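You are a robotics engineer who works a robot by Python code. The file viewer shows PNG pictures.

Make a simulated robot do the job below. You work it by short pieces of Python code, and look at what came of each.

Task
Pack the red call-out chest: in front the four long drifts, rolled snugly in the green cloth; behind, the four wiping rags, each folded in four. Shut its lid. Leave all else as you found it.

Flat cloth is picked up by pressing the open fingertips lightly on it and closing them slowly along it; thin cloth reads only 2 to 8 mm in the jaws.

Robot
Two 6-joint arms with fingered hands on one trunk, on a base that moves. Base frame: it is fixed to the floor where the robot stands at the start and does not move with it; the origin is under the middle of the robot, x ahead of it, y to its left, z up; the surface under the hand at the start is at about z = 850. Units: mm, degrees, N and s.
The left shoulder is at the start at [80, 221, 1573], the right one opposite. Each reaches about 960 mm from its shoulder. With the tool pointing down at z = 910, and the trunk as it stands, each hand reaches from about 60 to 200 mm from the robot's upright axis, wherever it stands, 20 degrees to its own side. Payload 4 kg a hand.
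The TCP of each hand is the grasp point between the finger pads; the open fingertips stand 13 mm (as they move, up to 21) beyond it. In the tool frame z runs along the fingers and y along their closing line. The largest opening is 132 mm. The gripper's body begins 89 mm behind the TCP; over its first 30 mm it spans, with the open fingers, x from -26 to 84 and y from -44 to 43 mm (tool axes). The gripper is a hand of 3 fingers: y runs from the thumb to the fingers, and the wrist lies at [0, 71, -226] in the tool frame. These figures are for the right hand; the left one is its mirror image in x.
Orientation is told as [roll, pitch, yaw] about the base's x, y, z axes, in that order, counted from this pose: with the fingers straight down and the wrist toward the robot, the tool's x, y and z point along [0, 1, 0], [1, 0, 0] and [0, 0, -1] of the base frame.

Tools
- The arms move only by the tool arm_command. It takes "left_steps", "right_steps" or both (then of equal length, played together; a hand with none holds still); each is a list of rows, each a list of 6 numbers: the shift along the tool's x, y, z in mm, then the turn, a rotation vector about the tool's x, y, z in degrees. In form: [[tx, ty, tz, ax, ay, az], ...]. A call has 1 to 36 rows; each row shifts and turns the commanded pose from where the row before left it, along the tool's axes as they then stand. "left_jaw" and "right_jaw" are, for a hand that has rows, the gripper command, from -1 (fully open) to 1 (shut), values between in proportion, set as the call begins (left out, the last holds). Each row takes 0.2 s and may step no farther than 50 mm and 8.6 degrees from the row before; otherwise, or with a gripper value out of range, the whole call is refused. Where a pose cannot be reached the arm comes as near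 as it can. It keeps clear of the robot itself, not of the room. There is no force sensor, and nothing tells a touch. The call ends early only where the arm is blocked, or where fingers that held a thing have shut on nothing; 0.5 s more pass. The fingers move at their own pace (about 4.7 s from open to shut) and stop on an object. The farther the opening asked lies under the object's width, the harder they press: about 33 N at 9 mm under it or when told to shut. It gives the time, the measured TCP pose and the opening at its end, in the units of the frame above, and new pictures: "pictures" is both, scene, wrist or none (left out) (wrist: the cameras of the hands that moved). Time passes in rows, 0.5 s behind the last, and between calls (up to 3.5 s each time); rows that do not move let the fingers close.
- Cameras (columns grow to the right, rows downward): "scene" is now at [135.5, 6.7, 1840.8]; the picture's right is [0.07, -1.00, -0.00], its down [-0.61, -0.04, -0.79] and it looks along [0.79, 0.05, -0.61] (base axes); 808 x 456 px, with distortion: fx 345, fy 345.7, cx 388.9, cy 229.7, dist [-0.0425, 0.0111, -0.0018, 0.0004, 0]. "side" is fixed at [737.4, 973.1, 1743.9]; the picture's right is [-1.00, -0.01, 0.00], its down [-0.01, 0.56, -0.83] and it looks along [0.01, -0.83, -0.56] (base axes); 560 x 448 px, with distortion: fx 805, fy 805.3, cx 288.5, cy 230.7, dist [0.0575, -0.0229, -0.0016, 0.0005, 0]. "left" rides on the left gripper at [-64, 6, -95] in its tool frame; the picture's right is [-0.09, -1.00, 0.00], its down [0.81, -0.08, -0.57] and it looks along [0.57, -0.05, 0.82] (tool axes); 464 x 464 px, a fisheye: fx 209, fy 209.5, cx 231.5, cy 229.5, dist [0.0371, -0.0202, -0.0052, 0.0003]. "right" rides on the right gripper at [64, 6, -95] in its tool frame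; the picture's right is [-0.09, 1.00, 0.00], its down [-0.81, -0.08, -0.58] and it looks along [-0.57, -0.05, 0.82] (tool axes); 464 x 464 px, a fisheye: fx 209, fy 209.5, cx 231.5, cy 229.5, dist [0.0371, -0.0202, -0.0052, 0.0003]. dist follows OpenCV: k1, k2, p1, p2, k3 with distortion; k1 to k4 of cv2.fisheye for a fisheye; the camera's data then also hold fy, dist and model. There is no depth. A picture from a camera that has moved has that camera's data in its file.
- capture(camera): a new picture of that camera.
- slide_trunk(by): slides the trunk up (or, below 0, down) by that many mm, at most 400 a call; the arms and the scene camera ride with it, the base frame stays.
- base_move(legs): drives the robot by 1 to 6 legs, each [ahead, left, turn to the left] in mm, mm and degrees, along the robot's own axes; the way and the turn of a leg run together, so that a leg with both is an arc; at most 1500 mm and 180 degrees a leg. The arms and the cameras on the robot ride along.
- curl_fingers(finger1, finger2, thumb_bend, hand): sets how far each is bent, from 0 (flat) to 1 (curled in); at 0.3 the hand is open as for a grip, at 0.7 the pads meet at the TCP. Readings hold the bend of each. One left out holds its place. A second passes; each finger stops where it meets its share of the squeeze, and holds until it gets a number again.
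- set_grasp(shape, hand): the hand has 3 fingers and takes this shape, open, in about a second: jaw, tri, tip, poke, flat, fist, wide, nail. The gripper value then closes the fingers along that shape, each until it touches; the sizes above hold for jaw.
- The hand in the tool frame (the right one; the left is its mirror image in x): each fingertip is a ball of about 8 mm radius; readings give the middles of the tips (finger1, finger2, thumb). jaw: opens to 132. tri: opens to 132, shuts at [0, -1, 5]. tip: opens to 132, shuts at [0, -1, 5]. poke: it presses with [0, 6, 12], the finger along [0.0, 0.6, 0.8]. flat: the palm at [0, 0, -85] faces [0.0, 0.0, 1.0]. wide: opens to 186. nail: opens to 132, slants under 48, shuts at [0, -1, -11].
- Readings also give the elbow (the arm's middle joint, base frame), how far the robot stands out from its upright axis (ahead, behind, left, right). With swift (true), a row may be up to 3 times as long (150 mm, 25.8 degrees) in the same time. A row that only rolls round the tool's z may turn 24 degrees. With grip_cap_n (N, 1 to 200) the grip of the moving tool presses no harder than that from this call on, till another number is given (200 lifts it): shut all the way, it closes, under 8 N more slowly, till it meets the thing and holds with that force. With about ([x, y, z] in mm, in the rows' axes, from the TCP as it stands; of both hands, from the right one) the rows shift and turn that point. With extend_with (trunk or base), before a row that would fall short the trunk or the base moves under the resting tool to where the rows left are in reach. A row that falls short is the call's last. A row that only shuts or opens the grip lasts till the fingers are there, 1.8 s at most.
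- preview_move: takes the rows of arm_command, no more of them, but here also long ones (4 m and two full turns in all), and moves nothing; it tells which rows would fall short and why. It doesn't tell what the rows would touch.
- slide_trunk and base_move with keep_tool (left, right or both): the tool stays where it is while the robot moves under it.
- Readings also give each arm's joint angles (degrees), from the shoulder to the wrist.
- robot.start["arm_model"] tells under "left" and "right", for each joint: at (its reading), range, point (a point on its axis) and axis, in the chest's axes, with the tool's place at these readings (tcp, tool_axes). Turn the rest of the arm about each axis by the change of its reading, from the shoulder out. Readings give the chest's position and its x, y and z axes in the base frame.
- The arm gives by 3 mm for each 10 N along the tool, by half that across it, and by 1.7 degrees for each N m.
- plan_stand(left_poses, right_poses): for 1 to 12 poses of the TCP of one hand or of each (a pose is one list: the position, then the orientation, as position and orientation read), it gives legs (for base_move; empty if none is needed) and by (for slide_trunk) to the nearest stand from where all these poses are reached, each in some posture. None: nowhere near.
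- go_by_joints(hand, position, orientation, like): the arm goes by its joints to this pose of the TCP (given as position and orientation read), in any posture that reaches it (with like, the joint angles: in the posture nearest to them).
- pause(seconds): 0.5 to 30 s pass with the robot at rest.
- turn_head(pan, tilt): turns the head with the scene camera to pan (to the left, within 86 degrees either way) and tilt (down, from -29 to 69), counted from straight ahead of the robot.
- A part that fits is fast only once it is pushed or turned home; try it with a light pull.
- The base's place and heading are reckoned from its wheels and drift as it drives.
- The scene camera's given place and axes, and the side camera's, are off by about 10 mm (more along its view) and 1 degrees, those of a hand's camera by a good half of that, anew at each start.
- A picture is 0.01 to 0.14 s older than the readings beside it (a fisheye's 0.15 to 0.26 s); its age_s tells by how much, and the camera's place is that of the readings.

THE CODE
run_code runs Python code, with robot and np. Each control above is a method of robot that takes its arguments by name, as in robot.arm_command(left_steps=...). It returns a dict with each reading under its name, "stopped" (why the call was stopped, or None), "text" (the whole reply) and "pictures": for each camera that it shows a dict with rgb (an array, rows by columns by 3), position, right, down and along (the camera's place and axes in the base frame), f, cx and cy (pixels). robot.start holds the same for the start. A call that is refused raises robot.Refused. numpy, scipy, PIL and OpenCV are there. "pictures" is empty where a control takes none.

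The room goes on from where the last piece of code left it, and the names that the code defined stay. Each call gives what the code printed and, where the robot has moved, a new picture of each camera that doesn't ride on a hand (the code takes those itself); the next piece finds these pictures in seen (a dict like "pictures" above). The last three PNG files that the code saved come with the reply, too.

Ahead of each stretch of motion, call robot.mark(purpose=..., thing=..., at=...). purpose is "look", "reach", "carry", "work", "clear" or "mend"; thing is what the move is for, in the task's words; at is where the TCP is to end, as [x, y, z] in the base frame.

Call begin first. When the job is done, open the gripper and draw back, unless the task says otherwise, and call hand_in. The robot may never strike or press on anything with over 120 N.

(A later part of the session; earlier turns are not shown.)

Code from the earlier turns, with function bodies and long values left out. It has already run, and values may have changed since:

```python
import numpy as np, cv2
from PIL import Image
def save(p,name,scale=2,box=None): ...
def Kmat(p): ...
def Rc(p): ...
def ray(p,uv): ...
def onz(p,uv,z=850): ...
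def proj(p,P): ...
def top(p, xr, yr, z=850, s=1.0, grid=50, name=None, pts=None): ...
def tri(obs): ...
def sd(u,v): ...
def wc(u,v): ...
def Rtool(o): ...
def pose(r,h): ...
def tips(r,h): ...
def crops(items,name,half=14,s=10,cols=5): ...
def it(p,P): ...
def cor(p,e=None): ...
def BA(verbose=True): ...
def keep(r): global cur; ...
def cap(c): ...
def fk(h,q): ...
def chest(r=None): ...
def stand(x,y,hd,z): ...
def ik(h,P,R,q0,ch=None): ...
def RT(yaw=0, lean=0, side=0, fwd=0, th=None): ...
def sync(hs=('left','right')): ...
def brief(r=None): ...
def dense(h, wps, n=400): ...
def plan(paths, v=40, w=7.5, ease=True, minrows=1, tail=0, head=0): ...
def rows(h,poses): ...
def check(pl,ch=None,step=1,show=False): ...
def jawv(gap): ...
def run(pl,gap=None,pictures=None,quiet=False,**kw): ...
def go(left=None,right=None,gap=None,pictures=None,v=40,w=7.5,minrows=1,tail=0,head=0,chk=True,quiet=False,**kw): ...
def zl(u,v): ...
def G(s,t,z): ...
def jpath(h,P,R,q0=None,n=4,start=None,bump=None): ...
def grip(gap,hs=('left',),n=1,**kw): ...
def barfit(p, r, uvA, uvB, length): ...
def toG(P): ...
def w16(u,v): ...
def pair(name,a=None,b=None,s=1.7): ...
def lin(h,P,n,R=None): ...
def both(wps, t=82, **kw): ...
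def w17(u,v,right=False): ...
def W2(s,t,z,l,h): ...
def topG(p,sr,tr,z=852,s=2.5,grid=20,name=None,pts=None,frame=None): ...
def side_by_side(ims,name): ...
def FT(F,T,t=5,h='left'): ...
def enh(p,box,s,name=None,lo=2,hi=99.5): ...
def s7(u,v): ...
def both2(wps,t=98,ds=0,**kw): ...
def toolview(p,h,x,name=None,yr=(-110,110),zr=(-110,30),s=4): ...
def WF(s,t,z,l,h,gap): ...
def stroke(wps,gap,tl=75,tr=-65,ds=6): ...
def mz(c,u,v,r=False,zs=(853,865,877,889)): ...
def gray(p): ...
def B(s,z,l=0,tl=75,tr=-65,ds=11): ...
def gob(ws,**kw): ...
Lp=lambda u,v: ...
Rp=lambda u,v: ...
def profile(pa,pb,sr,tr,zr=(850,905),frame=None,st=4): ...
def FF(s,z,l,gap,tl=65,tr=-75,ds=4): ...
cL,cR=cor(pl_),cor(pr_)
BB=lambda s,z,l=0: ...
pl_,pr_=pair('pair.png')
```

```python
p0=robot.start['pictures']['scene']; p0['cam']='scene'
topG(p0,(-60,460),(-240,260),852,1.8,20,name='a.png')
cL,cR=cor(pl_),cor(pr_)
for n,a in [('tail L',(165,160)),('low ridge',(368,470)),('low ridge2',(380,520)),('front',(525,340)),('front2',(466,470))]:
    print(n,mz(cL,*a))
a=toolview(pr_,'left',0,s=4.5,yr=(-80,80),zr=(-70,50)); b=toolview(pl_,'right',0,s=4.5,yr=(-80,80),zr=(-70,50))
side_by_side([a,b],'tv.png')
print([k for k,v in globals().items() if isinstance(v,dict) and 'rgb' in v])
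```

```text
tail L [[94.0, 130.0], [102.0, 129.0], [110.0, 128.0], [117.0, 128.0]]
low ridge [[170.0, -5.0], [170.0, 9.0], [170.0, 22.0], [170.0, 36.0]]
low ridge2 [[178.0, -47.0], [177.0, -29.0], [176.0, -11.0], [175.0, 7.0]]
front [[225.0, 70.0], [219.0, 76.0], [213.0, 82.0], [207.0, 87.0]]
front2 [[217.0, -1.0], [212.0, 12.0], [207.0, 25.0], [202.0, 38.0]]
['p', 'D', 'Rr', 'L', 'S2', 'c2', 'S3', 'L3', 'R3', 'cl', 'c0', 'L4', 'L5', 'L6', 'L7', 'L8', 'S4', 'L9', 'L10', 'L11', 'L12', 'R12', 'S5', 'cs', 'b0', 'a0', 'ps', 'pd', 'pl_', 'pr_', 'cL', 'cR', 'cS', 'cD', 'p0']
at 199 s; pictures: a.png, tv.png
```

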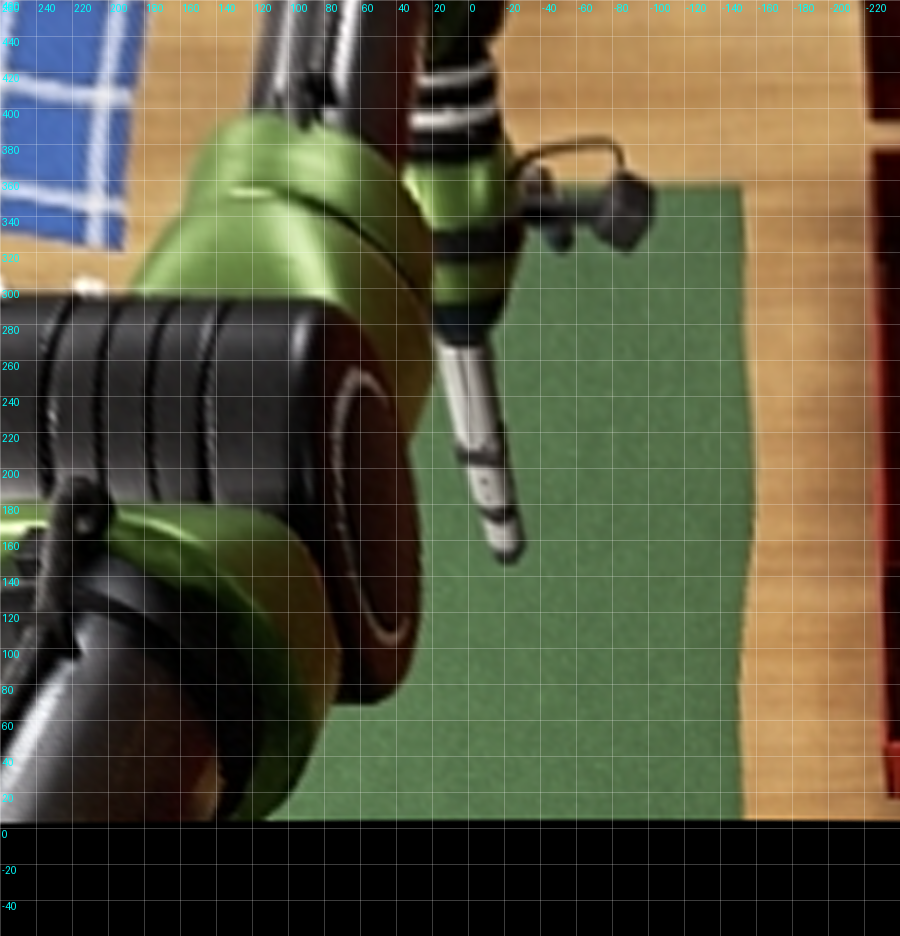

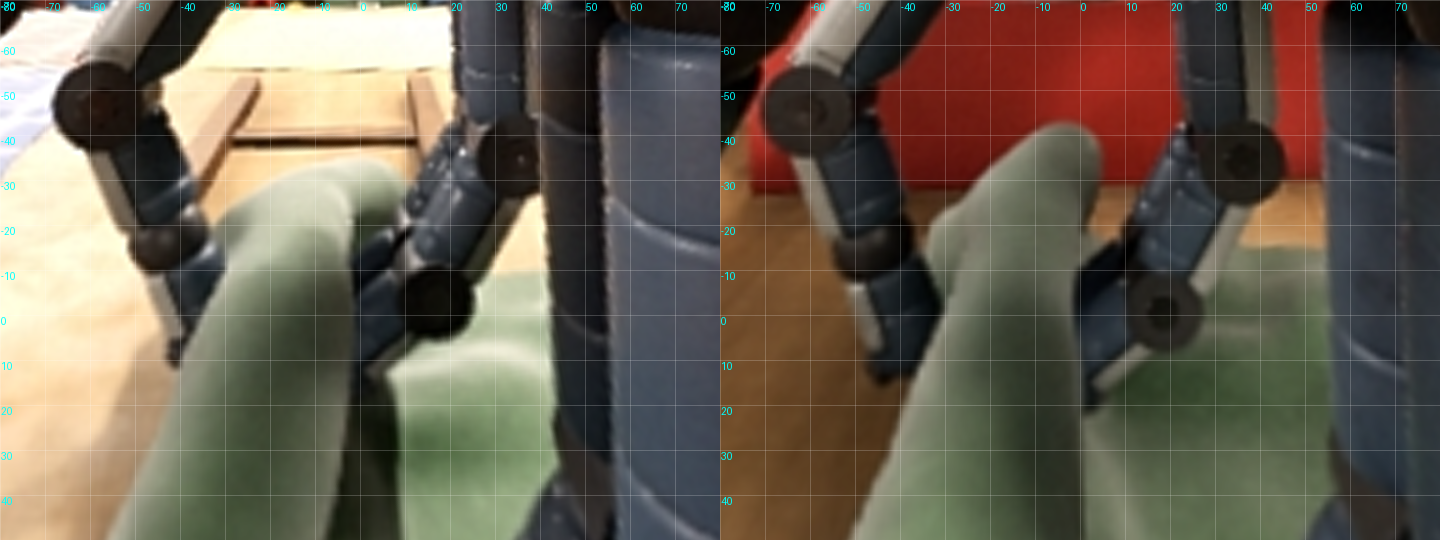

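```python
robot.mark(purpose='carry',thing='green cloth with the four drifts',at=G(175,60,905).round().tolist())
gob([BB(175,905,0)],v=7,tail=2)
pl_,pr_=pair('pair.png')
a=toolview(pr_,'left',0,s=4.5,yr=(-80,80),zr=(-70,50)); b=toolview(pl_,'right',0,s=4.5,yr=(-80,80),zr=(-70,50))
side_by_side([a,b],'tv.png')
```

```text
check left 9 rows err 0.0 jump 2 min [ -20.   16.   84.  -14.  -68. -159.] max [ -20.   17.   88.  -14.  -63. -157.]
 check right 9 rows err 0.0 jump 2 min [ -17.   16.   84.  -12.  -68. -162.] max [ -17.   16.   89.  -12.  -62. -161.]
t 201.0 stopped: None base [34.8, 276.8, 5.2] chest z 1422.9
  left [626.5, 382.4, 903.9] [0.0, 0.0, -175.0] gap 11.2 meas-cmd [ 0.4  0.4 -1.1] q [-21.0, 16.0, 90.0, -14.0, -68.0, -159.0] tips [[-12.4, -8.3, 0.7], [11.5, -5.8, 2.0], [-0.8, -24.0, 1.6]]
  right [644.8, 252.3, 902.3] [0.1, -0.1, -174.8] gap 14.0 meas-cmd [ 1.2  1.3 -2.7] q [-17.0, 15.0, 91.0, -12.0, -68.0, -162.0] tips [[11.1, -3.4, 4.0], [-12.2, -1.8, 5.3], [0.0, -28.3, 2.1]]
at 202 s; pictures: scene, side, pair.png, tv.png
```

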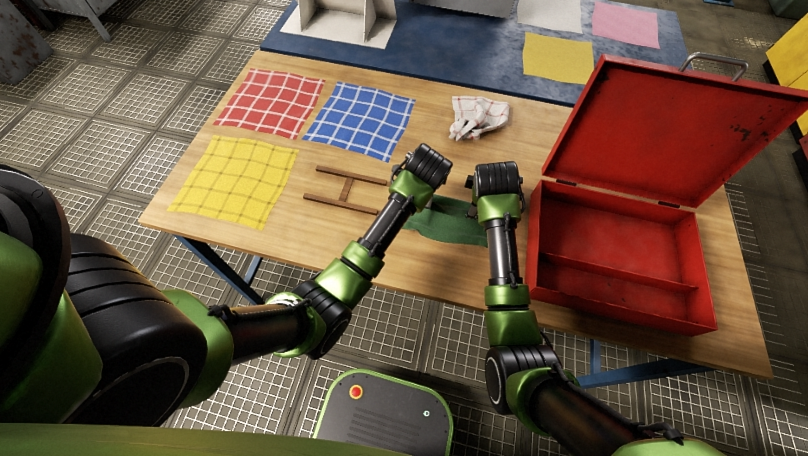

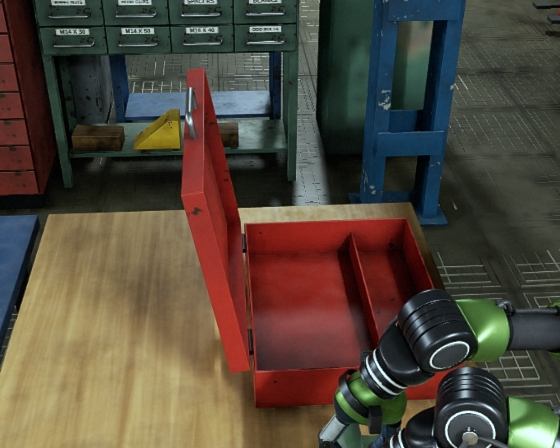

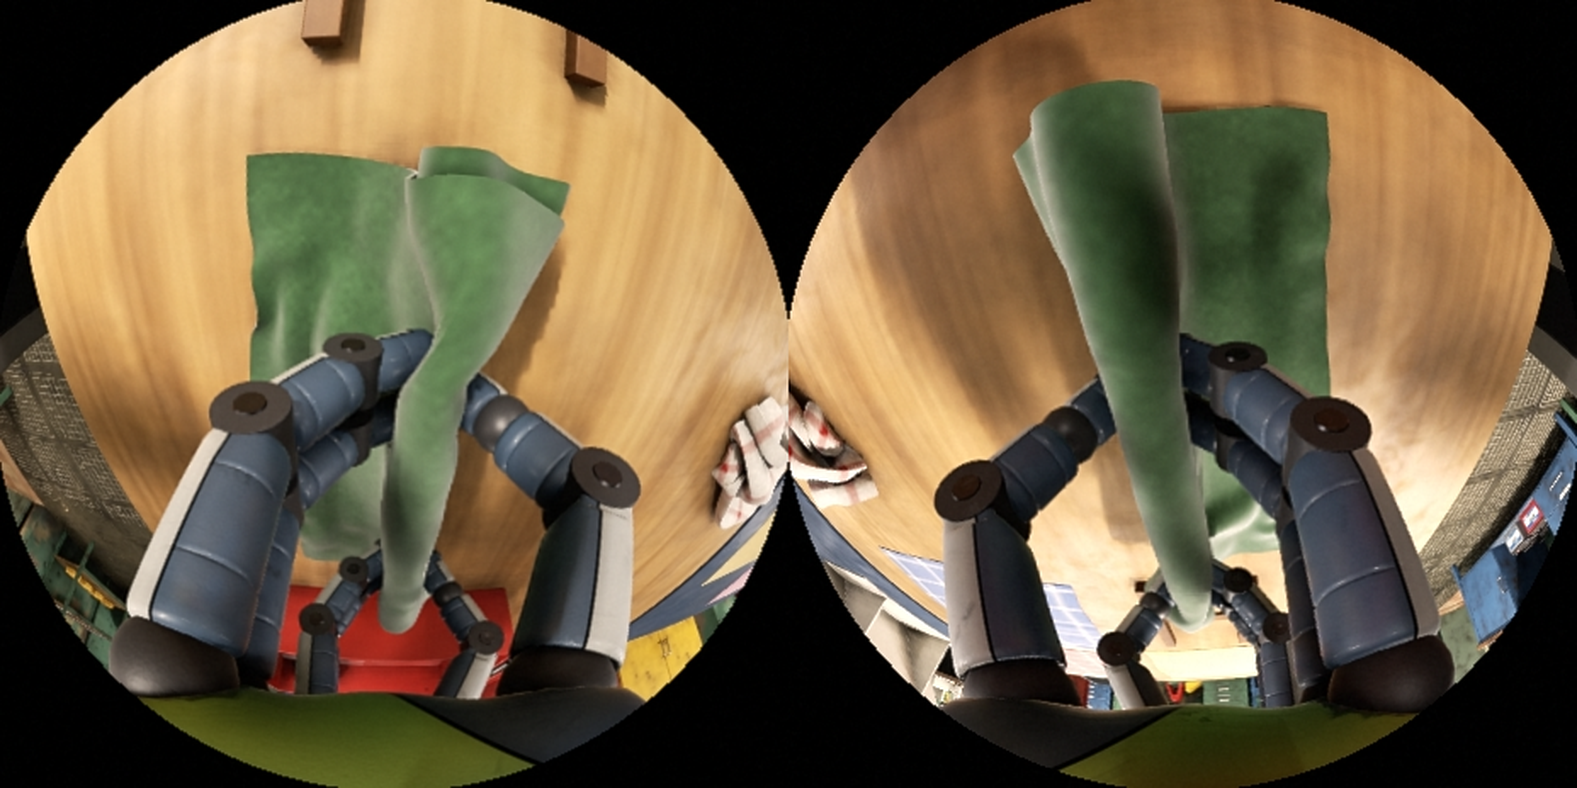

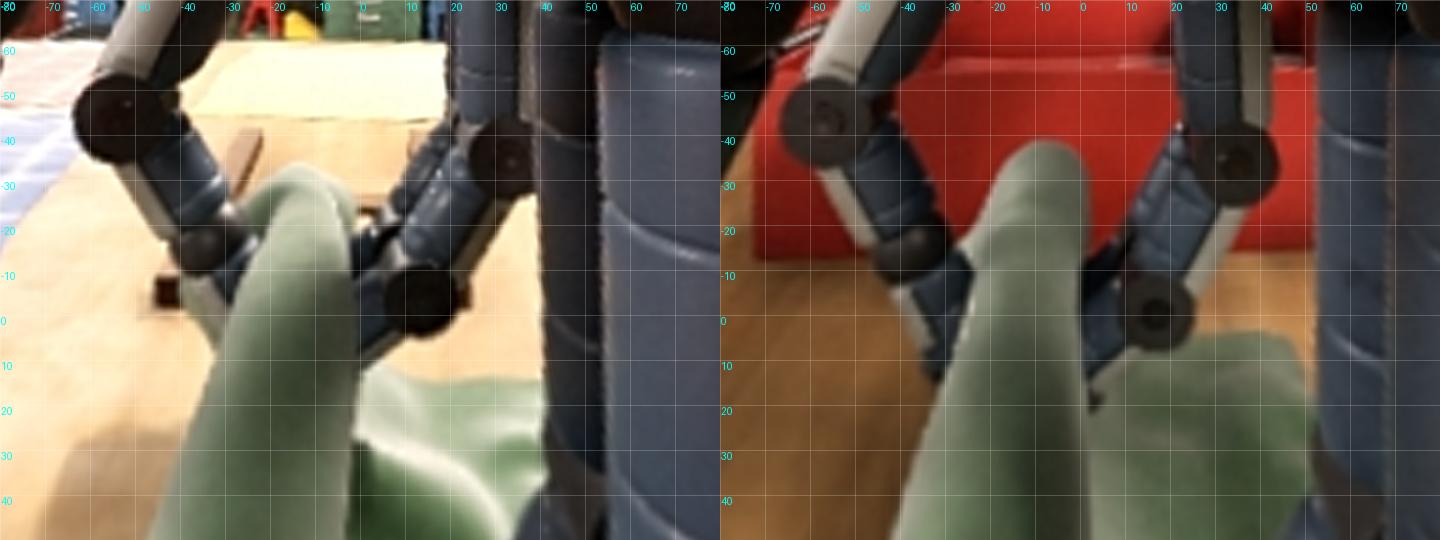

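```python
robot.mark(purpose='mend',thing='green cloth with the four drifts',at=G(200,60,862).round().tolist())
gob([BB(184,893,0)],v=7,quiet=True)
pl={}
for i,h in enumerate(('left','right')):
    pl[h]=[(BB(s,z)[i][0],BB(s,z)[i][1]) for s,z in[(187,890),(190,887),(193,884),(196,881),(199,878),(200,874),(200,870),(200,866),(200,863)]]
run(pl,gap=48,grip_cap_n=200)
pl_,pr_=pair('pair.png')
```

```text
check left 4 rows err 0.0 jump 2 min [ -20.   17.   86.  -14.  -68. -159.] max [ -20.   17.   89.  -14.  -66. -159.]
 check right 4 rows err 0.0 jump 1 min [ -17.   16.   87.  -12.  -68. -162.] max [ -17.   17.   90.  -12.  -65. -162.]
t 206.4 stopped: None base [34.8, 276.8, 5.2] chest z 1423.1
  left [650.6, 383.8, 864.8] [0.1, 0.2, -175.0] gap 48.3 meas-cmd [-0.4 -0.4  1.8] q [-20.0, 19.0, 79.0, -14.0, -60.0, -158.0] tips [[-11.8, 31.7, 4.7], [12.2, 32.3, 5.4], [-0.4, -33.5, 3.7]]
  right [669.0, 254.5, 865.0] [0.1, 0.0, -174.8] gap 48.0 meas-cmd [0.5 1.3 2. ] q [-16.0, 19.0, 80.0, -12.0, -60.0, -161.0] tips [[12.2, 31.7, 4.7], [-11.8, 32.2, 5.0], [0.1, -32.8, 3.9]]
at 206 s; pictures: scene, side, pair.png
```

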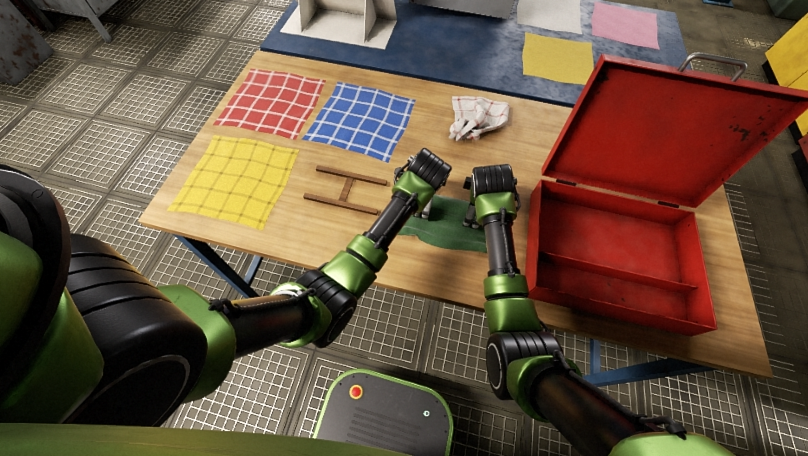

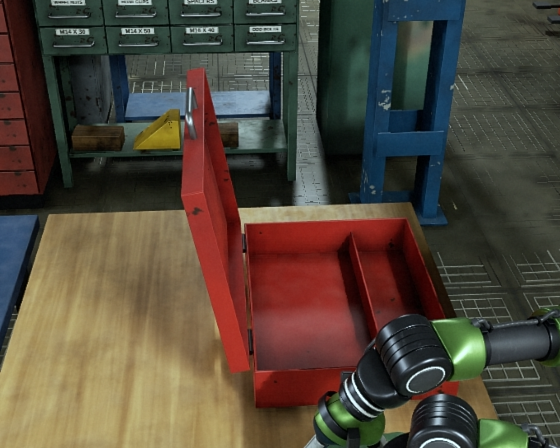

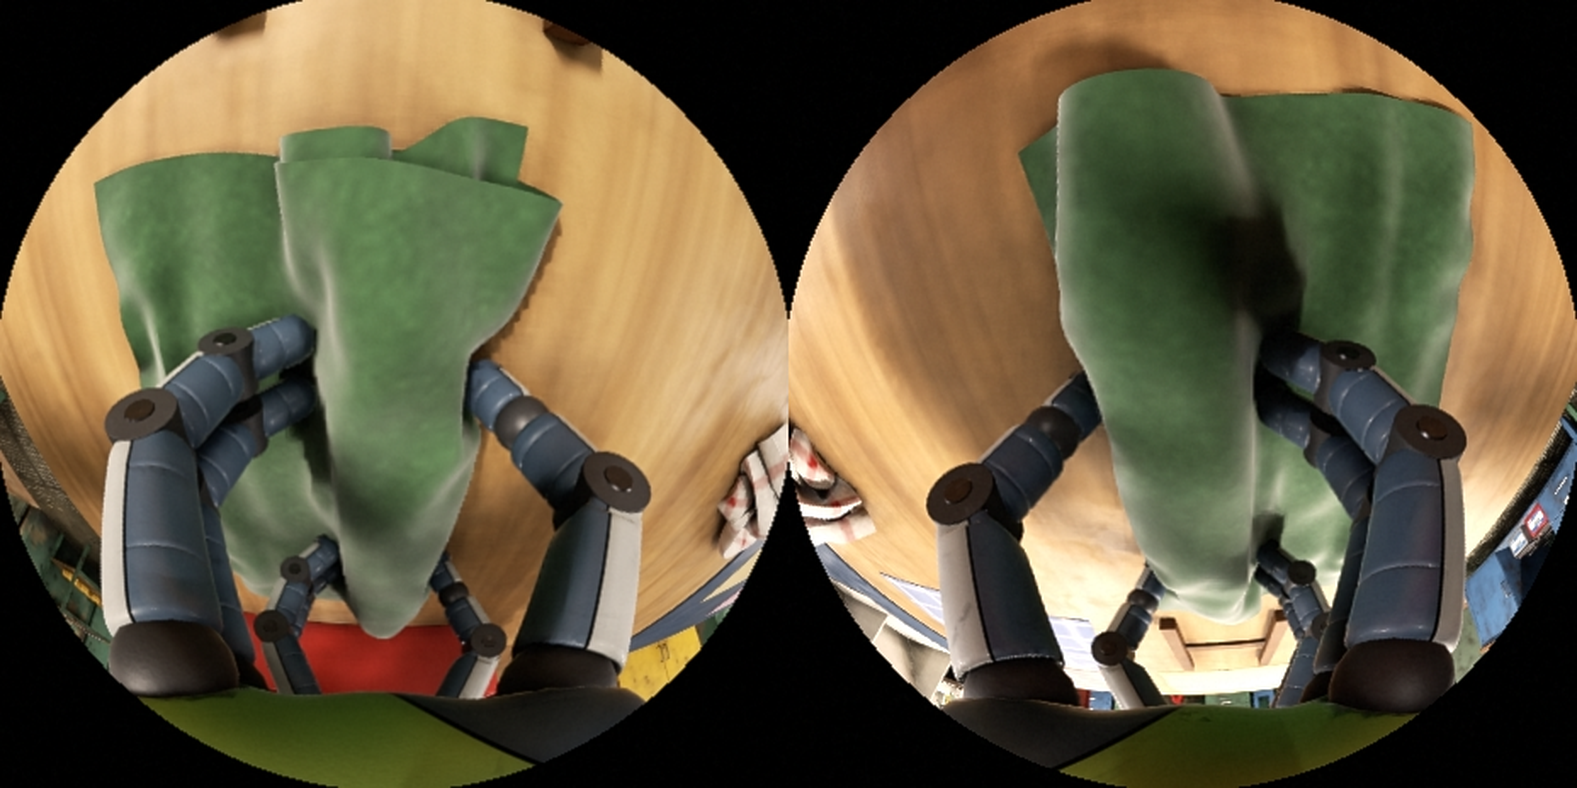

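```python
robot.mark(purpose='work',thing='green cloth with the four drifts',at=G(168,60,875).round().tolist())
F2=lambda s,z,l,g:FF(s,z,l,g,60,-72,6)
gob([F2(162,858,6,62),F2(150,858,14,76),F2(120,858,22,88)],gap=88,v=6,w=3,minrows=8)
pl_,pr_=pair('pair.png')
cL,cR=cor(pl_),cor(pr_)
profile(pl_,pr_,(110,240),(-45,35))
```

```text
check left 11 rows err 0.0 jump 2 min [ -25.    3.   78.  -32.  -59. -157.] max [ -20.   19.   95.  -15.  -44. -143.]
 check right 11 rows err 0.0 jump 2 min [ -21.    2.   79.  -28.  -58. -161.] max [ -16.   18.   96.  -13.  -42. -148.]
t 209.1 stopped: None base [34.9, 276.8, 5.2] chest z 1423.0
  left [617.5, 381.2, 883.8] [0.0, 22.2, -175.1] gap 87.4 meas-cmd [ 0.  -0.1  1.7] q [-25.0, 2.0, 97.0, -32.0, -44.0, -143.0] tips [[-12.0, 50.8, 6.3], [11.7, 49.7, 6.9], [0.3, -52.9, 4.2]]
  right [636.8, 251.6, 883.5] [-0.1, 22.1, -174.8] gap 87.2 meas-cmd [1.8 1.3 1.4] q [-21.0, 2.0, 97.0, -28.0, -42.0, -148.0] tips [[11.7, 49.9, 6.3], [-11.6, 49.6, 6.0], [-0.7, -52.9, 3.8]]
113 900 0.41 | 117 864 0.77 | 121 861 0.76 | 125 856 0.74 | 129 858 0.69 | 133 857 0.74 | 137 859 0.67 | 141 865 0.74 | 145 864 0.81 | 149 868 0.88 | 153 867 0.89 | 157 881 0.87 | 161 869 0.88 | 165 901 0.83 | 169 892 0.91 | 173 892 0.93 | 177 887 0.95 | 181 887 0.97 | 185 884 0.97 | 189 879 0.94 | 193 857 0.94 | 197 856 0.94 | 201 855 0.92 | 205 850 0.88 | 209 855 0.91 | 213 850 0.88 | 217 888 0.69 | 221 884 0.73 | 225 880 0.75 | 229 877 0.76 | 233 869 0.75
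at 209 s; pictures: scene, side, pair.png
```

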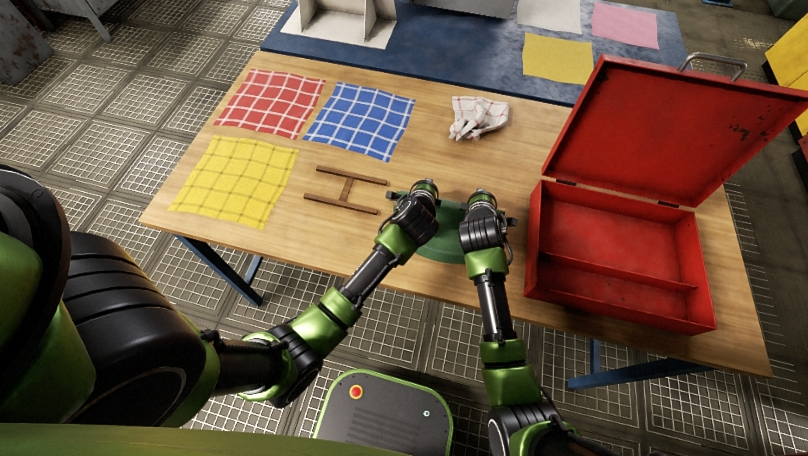

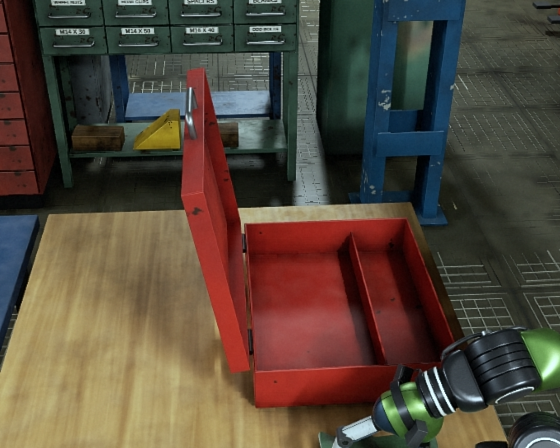

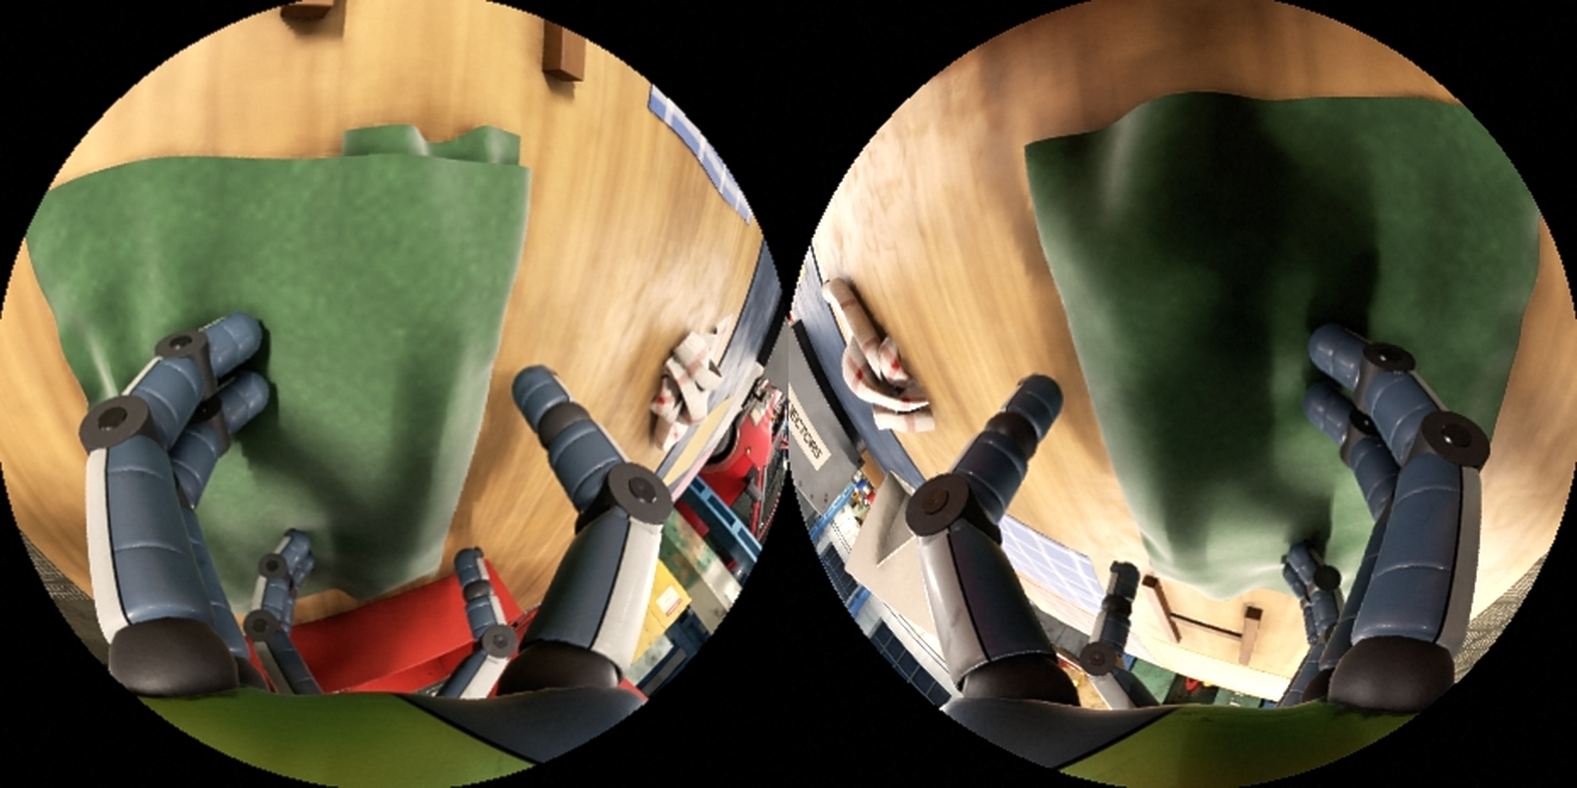

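```python
for n,a in [('inner rear',(345,131)),('inner top',(412,125)),('inner bump',(487,126)),('inner front',(520,136)),('outer front',(530,168)),('front mid',(502,320)),('front mid2',(462,480)),('edge',(250,157)),('edge',(400,155))]:
    print(n,mz(cL,*a))
for n,a in [('outer front',(1025,146)),('ridge',(1190,93)),('edge',(1300,99)),('front',(1065,310)),('front mid2',(1115,470))]:
    print(n,mz(cR,*a,True))
def encl(p,box,s):
    im=np.array(Image.fromarray(p['rgb']).crop(box)).astype(np.float32); g=cv2.GaussianBlur(im[...,1],(0,0),1.3)
    m=(im[...,1]>im[...,0]*.98)&(im[...,1]>im[...,2]*1.02)
    lg=np.log(g+4); w=m.astype(np.float32); bg=cv2.GaussianBlur(lg*w,(0,0),22)/(cv2.GaussianBlur(w,(0,0),22)+1e-3)
    y=np.clip(128+(lg-bg)*330,0,255); im[m]=np.stack([y*.8,y,y*.8],-1)[m]
    return Image.fromarray(im.astype(np.uint8)).resize((int(im.shape[1]*s),int(im.shape[0]*s)),Image.BICUBIC)
side_by_side([encl(pl_,(100,60,330,370),3.3),encl(pr_,(125,40,350,370),3.3)],'a.png')
side_by_side([topG(pl_,(110,240),(-20,170),872,4,20),topG(pr_,(110,240),(-190,0),872,4,20)],'b.png')
```

```text
inner rear [[157.0, 135.0], [154.0, 134.0], [151.0, 133.0], [148.0, 132.0]]
inner top [[179.0, 140.0], [174.0, 138.0], [168.0, 136.0], [163.0, 135.0]]
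inner bump [[208.0, 145.0], [200.0, 143.0], [192.0, 141.0], [183.0, 138.0]]
inner front [[224.0, 145.0], [214.0, 143.0], [204.0, 140.0], [194.0, 138.0]]
outer front [[232.0, 133.0], [221.0, 132.0], [211.0, 131.0], [200.0, 130.0]]
front mid [[234.0, 64.0], [223.0, 70.0], [212.0, 76.0], [201.0, 82.0]]
front mid2 [[239.0, -49.0], [228.0, -31.0], [216.0, -13.0], [204.0, 4.0]]
edge [[128.0, 127.0], [128.0, 127.0], [128.0, 126.0], [128.0, 126.0]]
edge [[176.0, 129.0], [171.0, 128.0], [166.0, 128.0], [161.0, 127.0]]
outer front [[248.0, -157.0], [236.0, -155.0], [224.0, -153.0], [212.0, -150.0]]
ridge [[176.0, -161.0], [171.0, -159.0], [167.0, -156.0], [162.0, -153.0]]
edge [[142.0, -157.0], [141.0, -155.0], [140.0, -153.0], [140.0, -150.0]]
front [[244.0, -81.0], [233.0, -87.0], [221.0, -93.0], [209.0, -98.0]]
front mid2 [[241.0, 23.0], [229.0, 7.0], [218.0, -10.0], [207.0, -27.0]]
at 209 s; pictures: a.png, b.png
```

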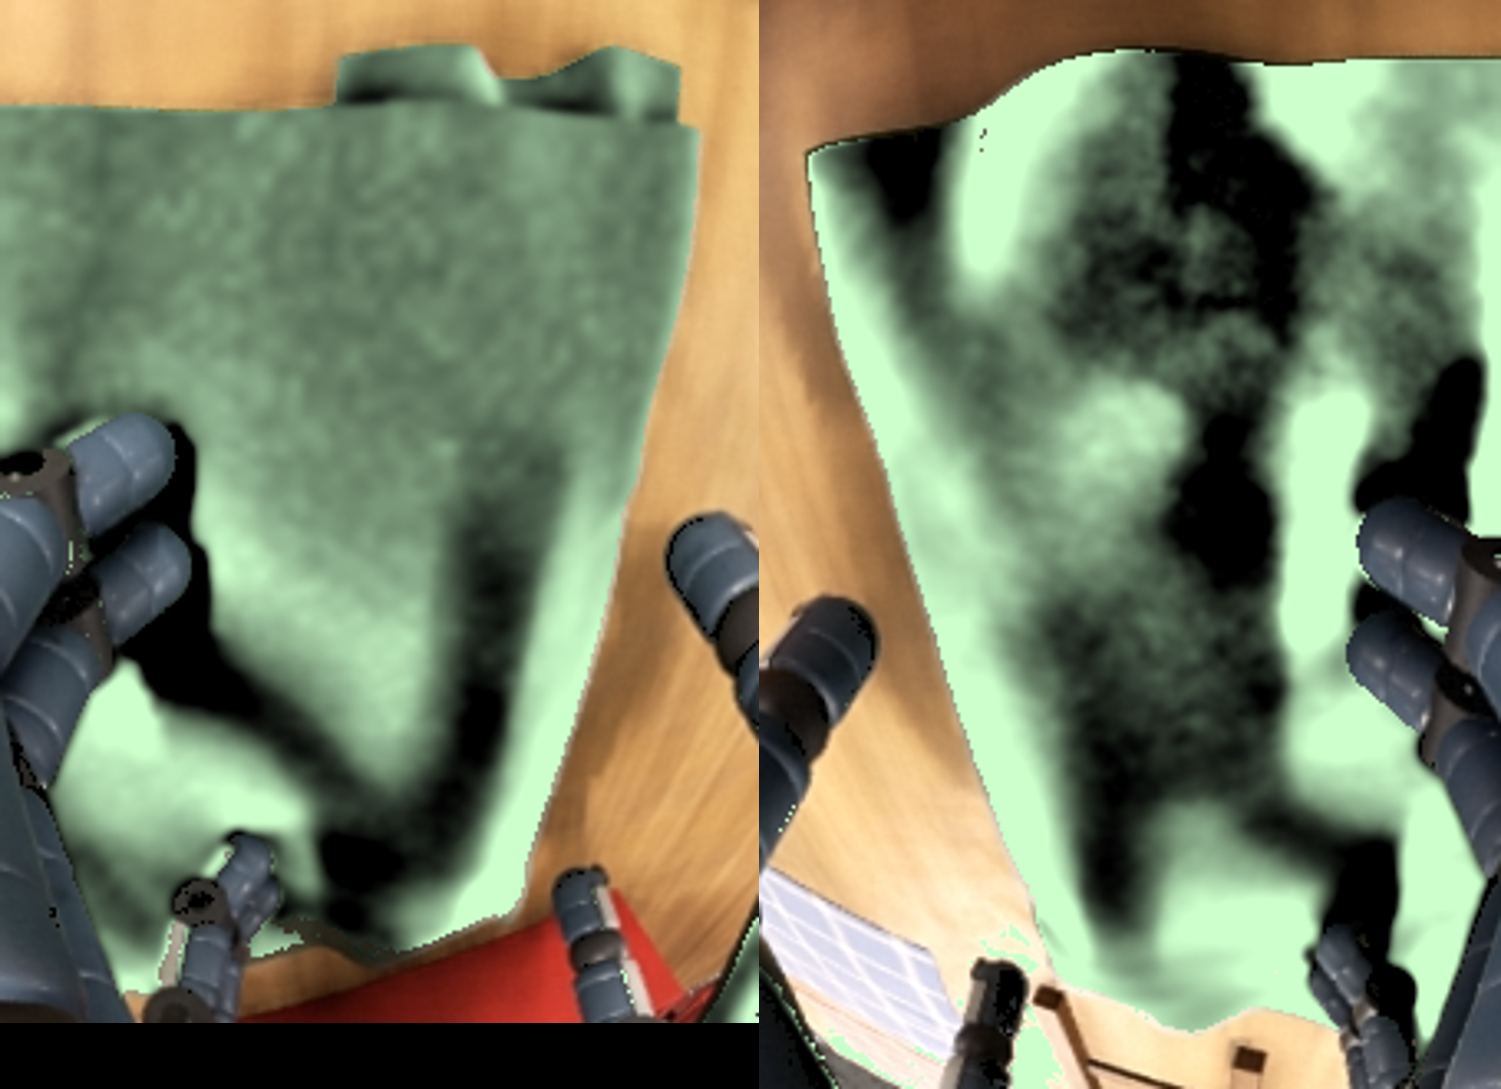

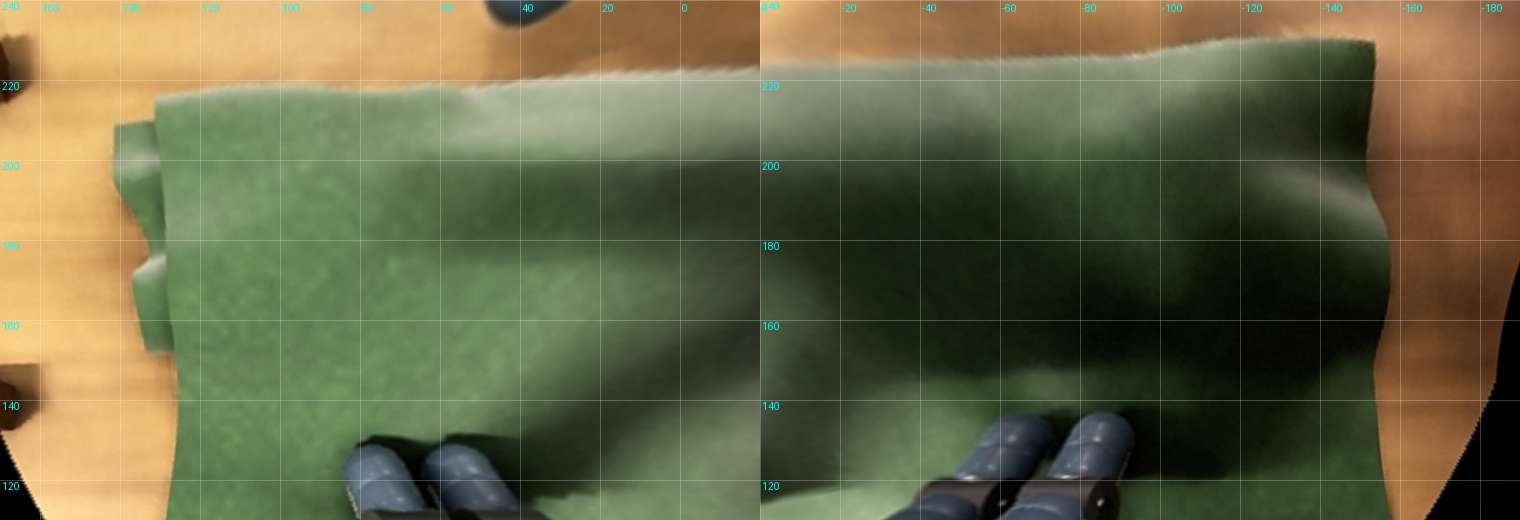

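```python
BB=lambda s,z,l=0:B(s,z,l,60,-72,6)
robot.mark(purpose='reach',thing='green cloth with the four drifts',at=G(187,60,861).round().tolist())
gob([BB(168,897,20),BB(184,899,6),BB(187,886,0),BB(187,860.5,0)],gap=70,v=10,w=6,grip_cap_n=200)
pl_,pr_=pair('pair.png')
cL,cR=cor(pl_),cor(pr_)
```

```text
check left 9 rows err 0.0 jump 6 min [ -25.    3.   80.  -31.  -64. -158.] max [ -20.   18.   97.  -14.  -45. -145.]
 check right 9 rows err 0.0 jump 6 min [ -21.    3.   80.  -27.  -64. -162.] max [ -17.   18.   98.  -12.  -44. -150.]
t 211.5 stopped: None base [34.8, 276.8, 5.2] chest z 1423.2
  left [637.9, 383.0, 864.1] [0.0, 0.0, -175.1] gap 70.1 meas-cmd [-0.2 -0.1  3.6] q [-20.0, 17.0, 82.0, -14.0, -61.0, -157.0] tips [[-11.9, 43.0, 5.2], [11.9, 43.3, 5.1], [0.7, -45.0, 3.4]]
  right [656.5, 253.2, 864.3] [-0.2, -0.2, -174.9] gap 70.4 meas-cmd [1.  1.1 3.8] q [-17.0, 17.0, 82.0, -12.0, -61.0, -161.0] tips [[11.9, 42.7, 5.2], [-12.4, 42.8, 5.1], [-0.2, -44.2, 3.1]]
at 212 s; pictures: scene, side, pair.png
```

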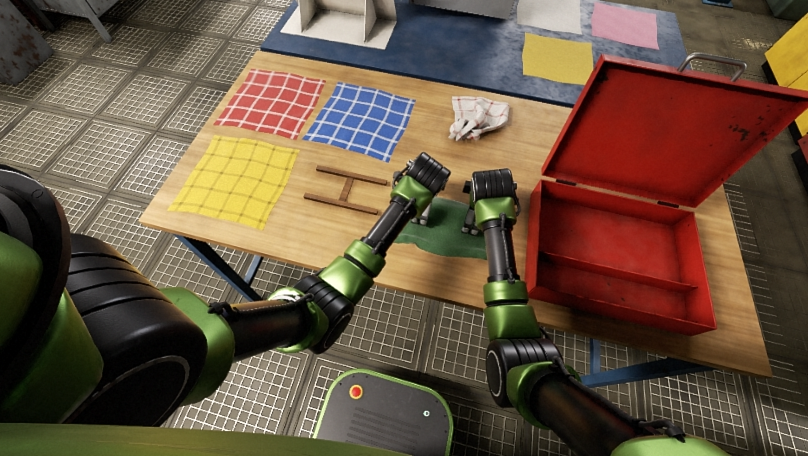

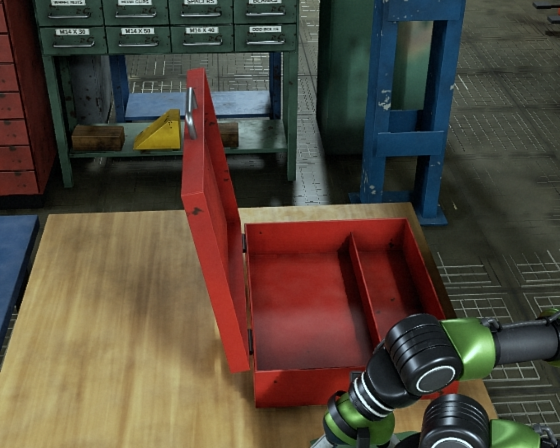

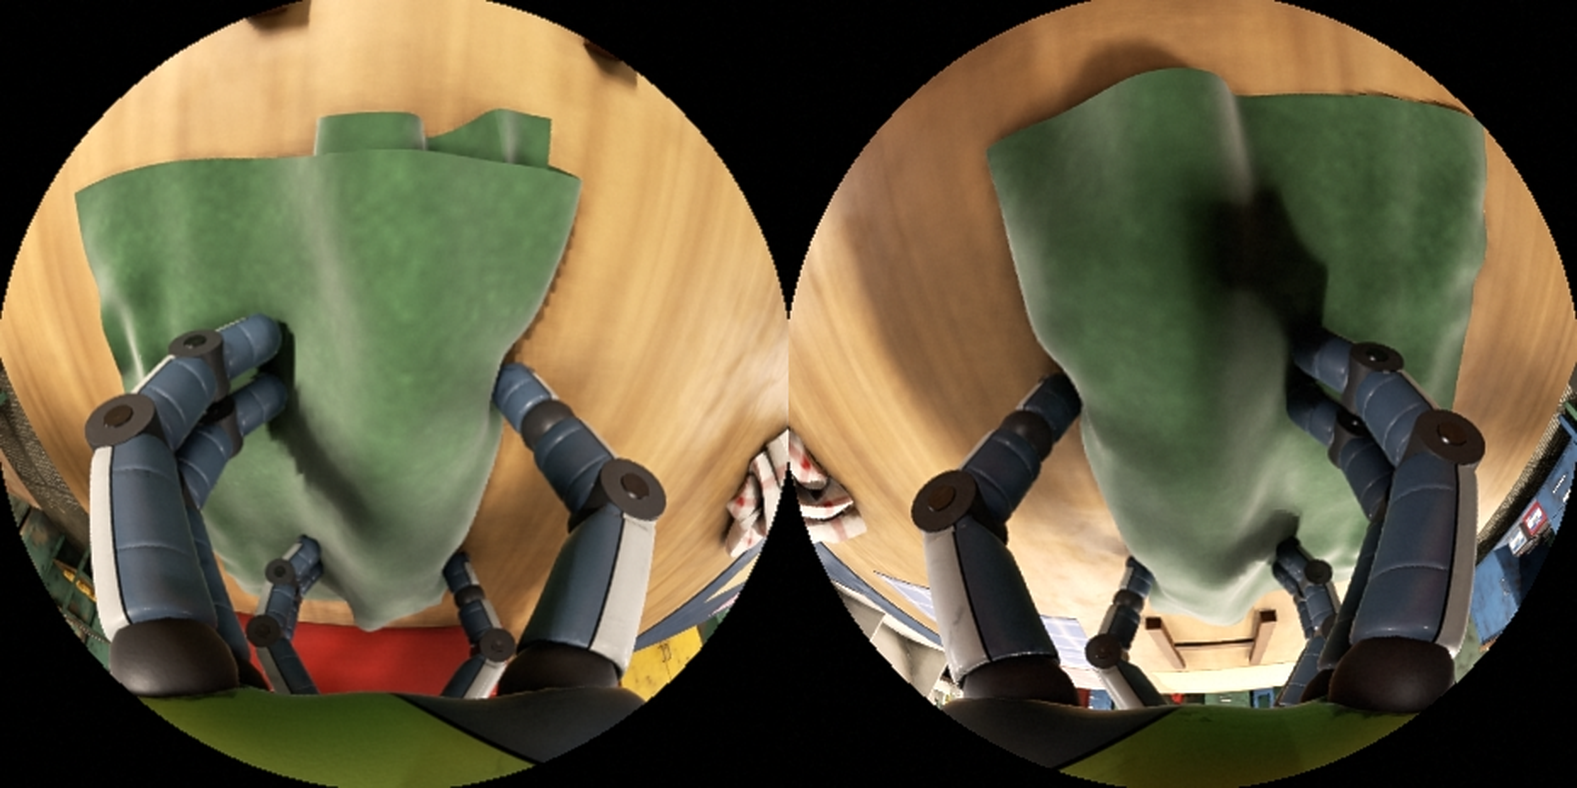

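```python
for n,a in [('tail',(76,192)),('inner rear',(320,118)),('front',(495,440))]: print(n,mz(cL,*a))
profile(pl_,pr_,(130,240),(-40,30),st=3)
a=toolview(pr_,'left',0,s=4.5,yr=(-80,80),zr=(-70,50)); b=toolview(pl_,'right',0,s=4.5,yr=(-80,80),zr=(-70,50))
side_by_side([a,b],'tv.png')
```

```text
tail [[67.0, 126.0], [80.0, 126.0], [94.0, 126.0], [107.0, 125.0]]
inner rear [[161.0, 138.0], [164.0, 136.0], [166.0, 135.0], [169.0, 133.0]]
front [[233.0, 29.0], [227.0, 40.0], [222.0, 51.0], [216.0, 61.0]]
133 873 0.26 | 136 861 0.39 | 139 853 0.66 | 142 854 0.85 | 145 854 0.86 | 148 855 0.76 | 151 857 0.70 | 154 859 0.86 | 157 861 0.84 | 160 863 0.82 | 163 866 0.82 | 166 870 0.83 | 169 873 0.81 | 172 876 0.75 | 175 880 0.82 | 178 883 0.83 | 181 885 0.86 | 184 887 0.85 | 187 889 0.89 | 190 888 0.86 | 193 888 0.83 | 196 884 0.85 | 199 883 0.85 | 202 860 0.75 | 205 860 0.82 | 208 863 0.72 | 211 863 0.60 | 214 873 0.63 | 217 893 0.76 | 220 867 0.80 | 223 863 0.84 | 226 860 0.78 | 229 856 0.72 | 232 851 0.51 | 235 853 0.49
at 212 s; pictures: tv.png
```

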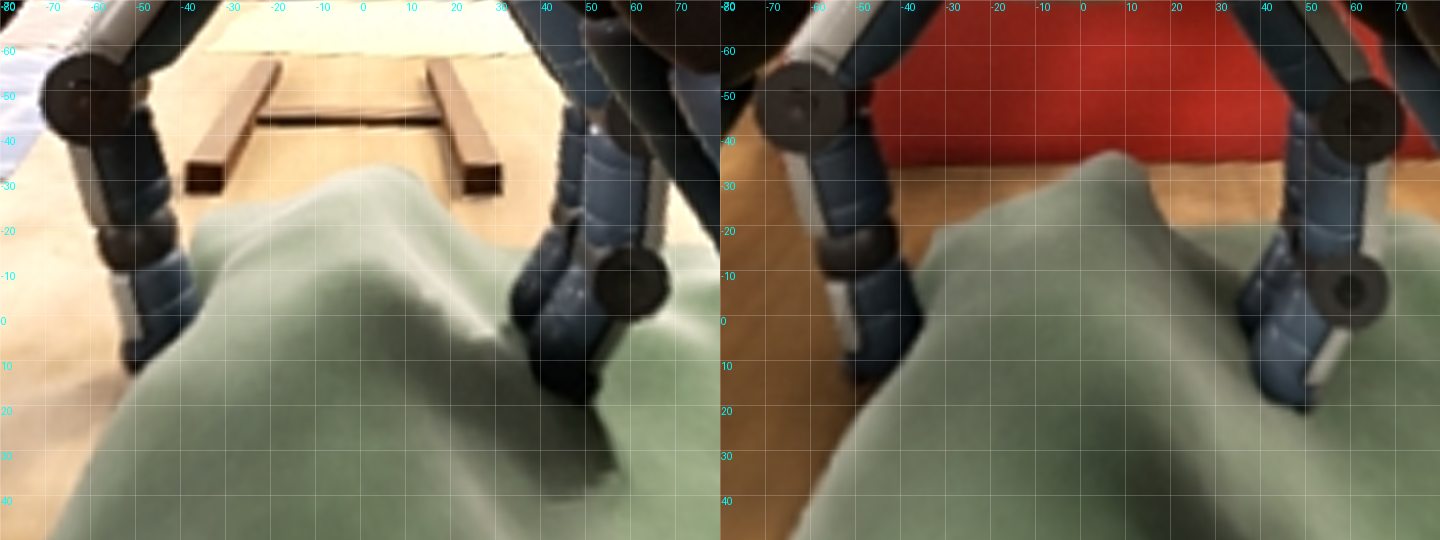

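```python
robot.mark(purpose='reach',thing='green cloth with the four drifts',at=G(193,60,861).round().tolist())
gob([BB(193,860.5,0)],gap=0,minrows=6,tail=6)
pl_,pr_=pair('pair0.png')
a=toolview(pr_,'left',0,s=4.5,yr=(-80,80),zr=(-70,50)); b=toolview(pl_,'right',0,s=4.5,yr=(-80,80),zr=(-70,50))
side_by_side([a,b],'tv.png')
```

```text
check left 12 rows err 0.0 jump 2 min [ -20.   18.   78.  -15.  -60. -157.] max [ -20.   19.   79.  -14.  -60. -157.]
 check right 12 rows err 0.0 jump 2 min [ -17.   17.   79.  -12.  -60. -161.] max [ -16.   18.   80.  -12.  -59. -161.]
t 216.7 stopped: None base [34.8, 276.8, 5.2] chest z 1422.9
  left [643.0, 384.0, 861.7] [0.1, 0.0, -175.0] gap 18.8 meas-cmd [-1.   0.4  1.2] q [-20.0, 18.0, 80.0, -14.0, -60.0, -157.0] tips [[-12.1, 10.0, 4.1], [12.6, 9.1, 3.4], [-0.1, -10.8, -1.2]]
  right [661.3, 254.0, 862.5] [-0.3, -0.4, -174.8] gap 26.5 meas-cmd [-0.2  1.4  2. ] q [-16.0, 18.0, 81.0, -12.0, -60.0, -161.0] tips [[12.2, 14.6, 4.2], [-11.9, 14.7, 3.5], [-0.2, -15.7, 0.3]]
at 217 s; pictures: scene, side, pair0.png, tv.png
```

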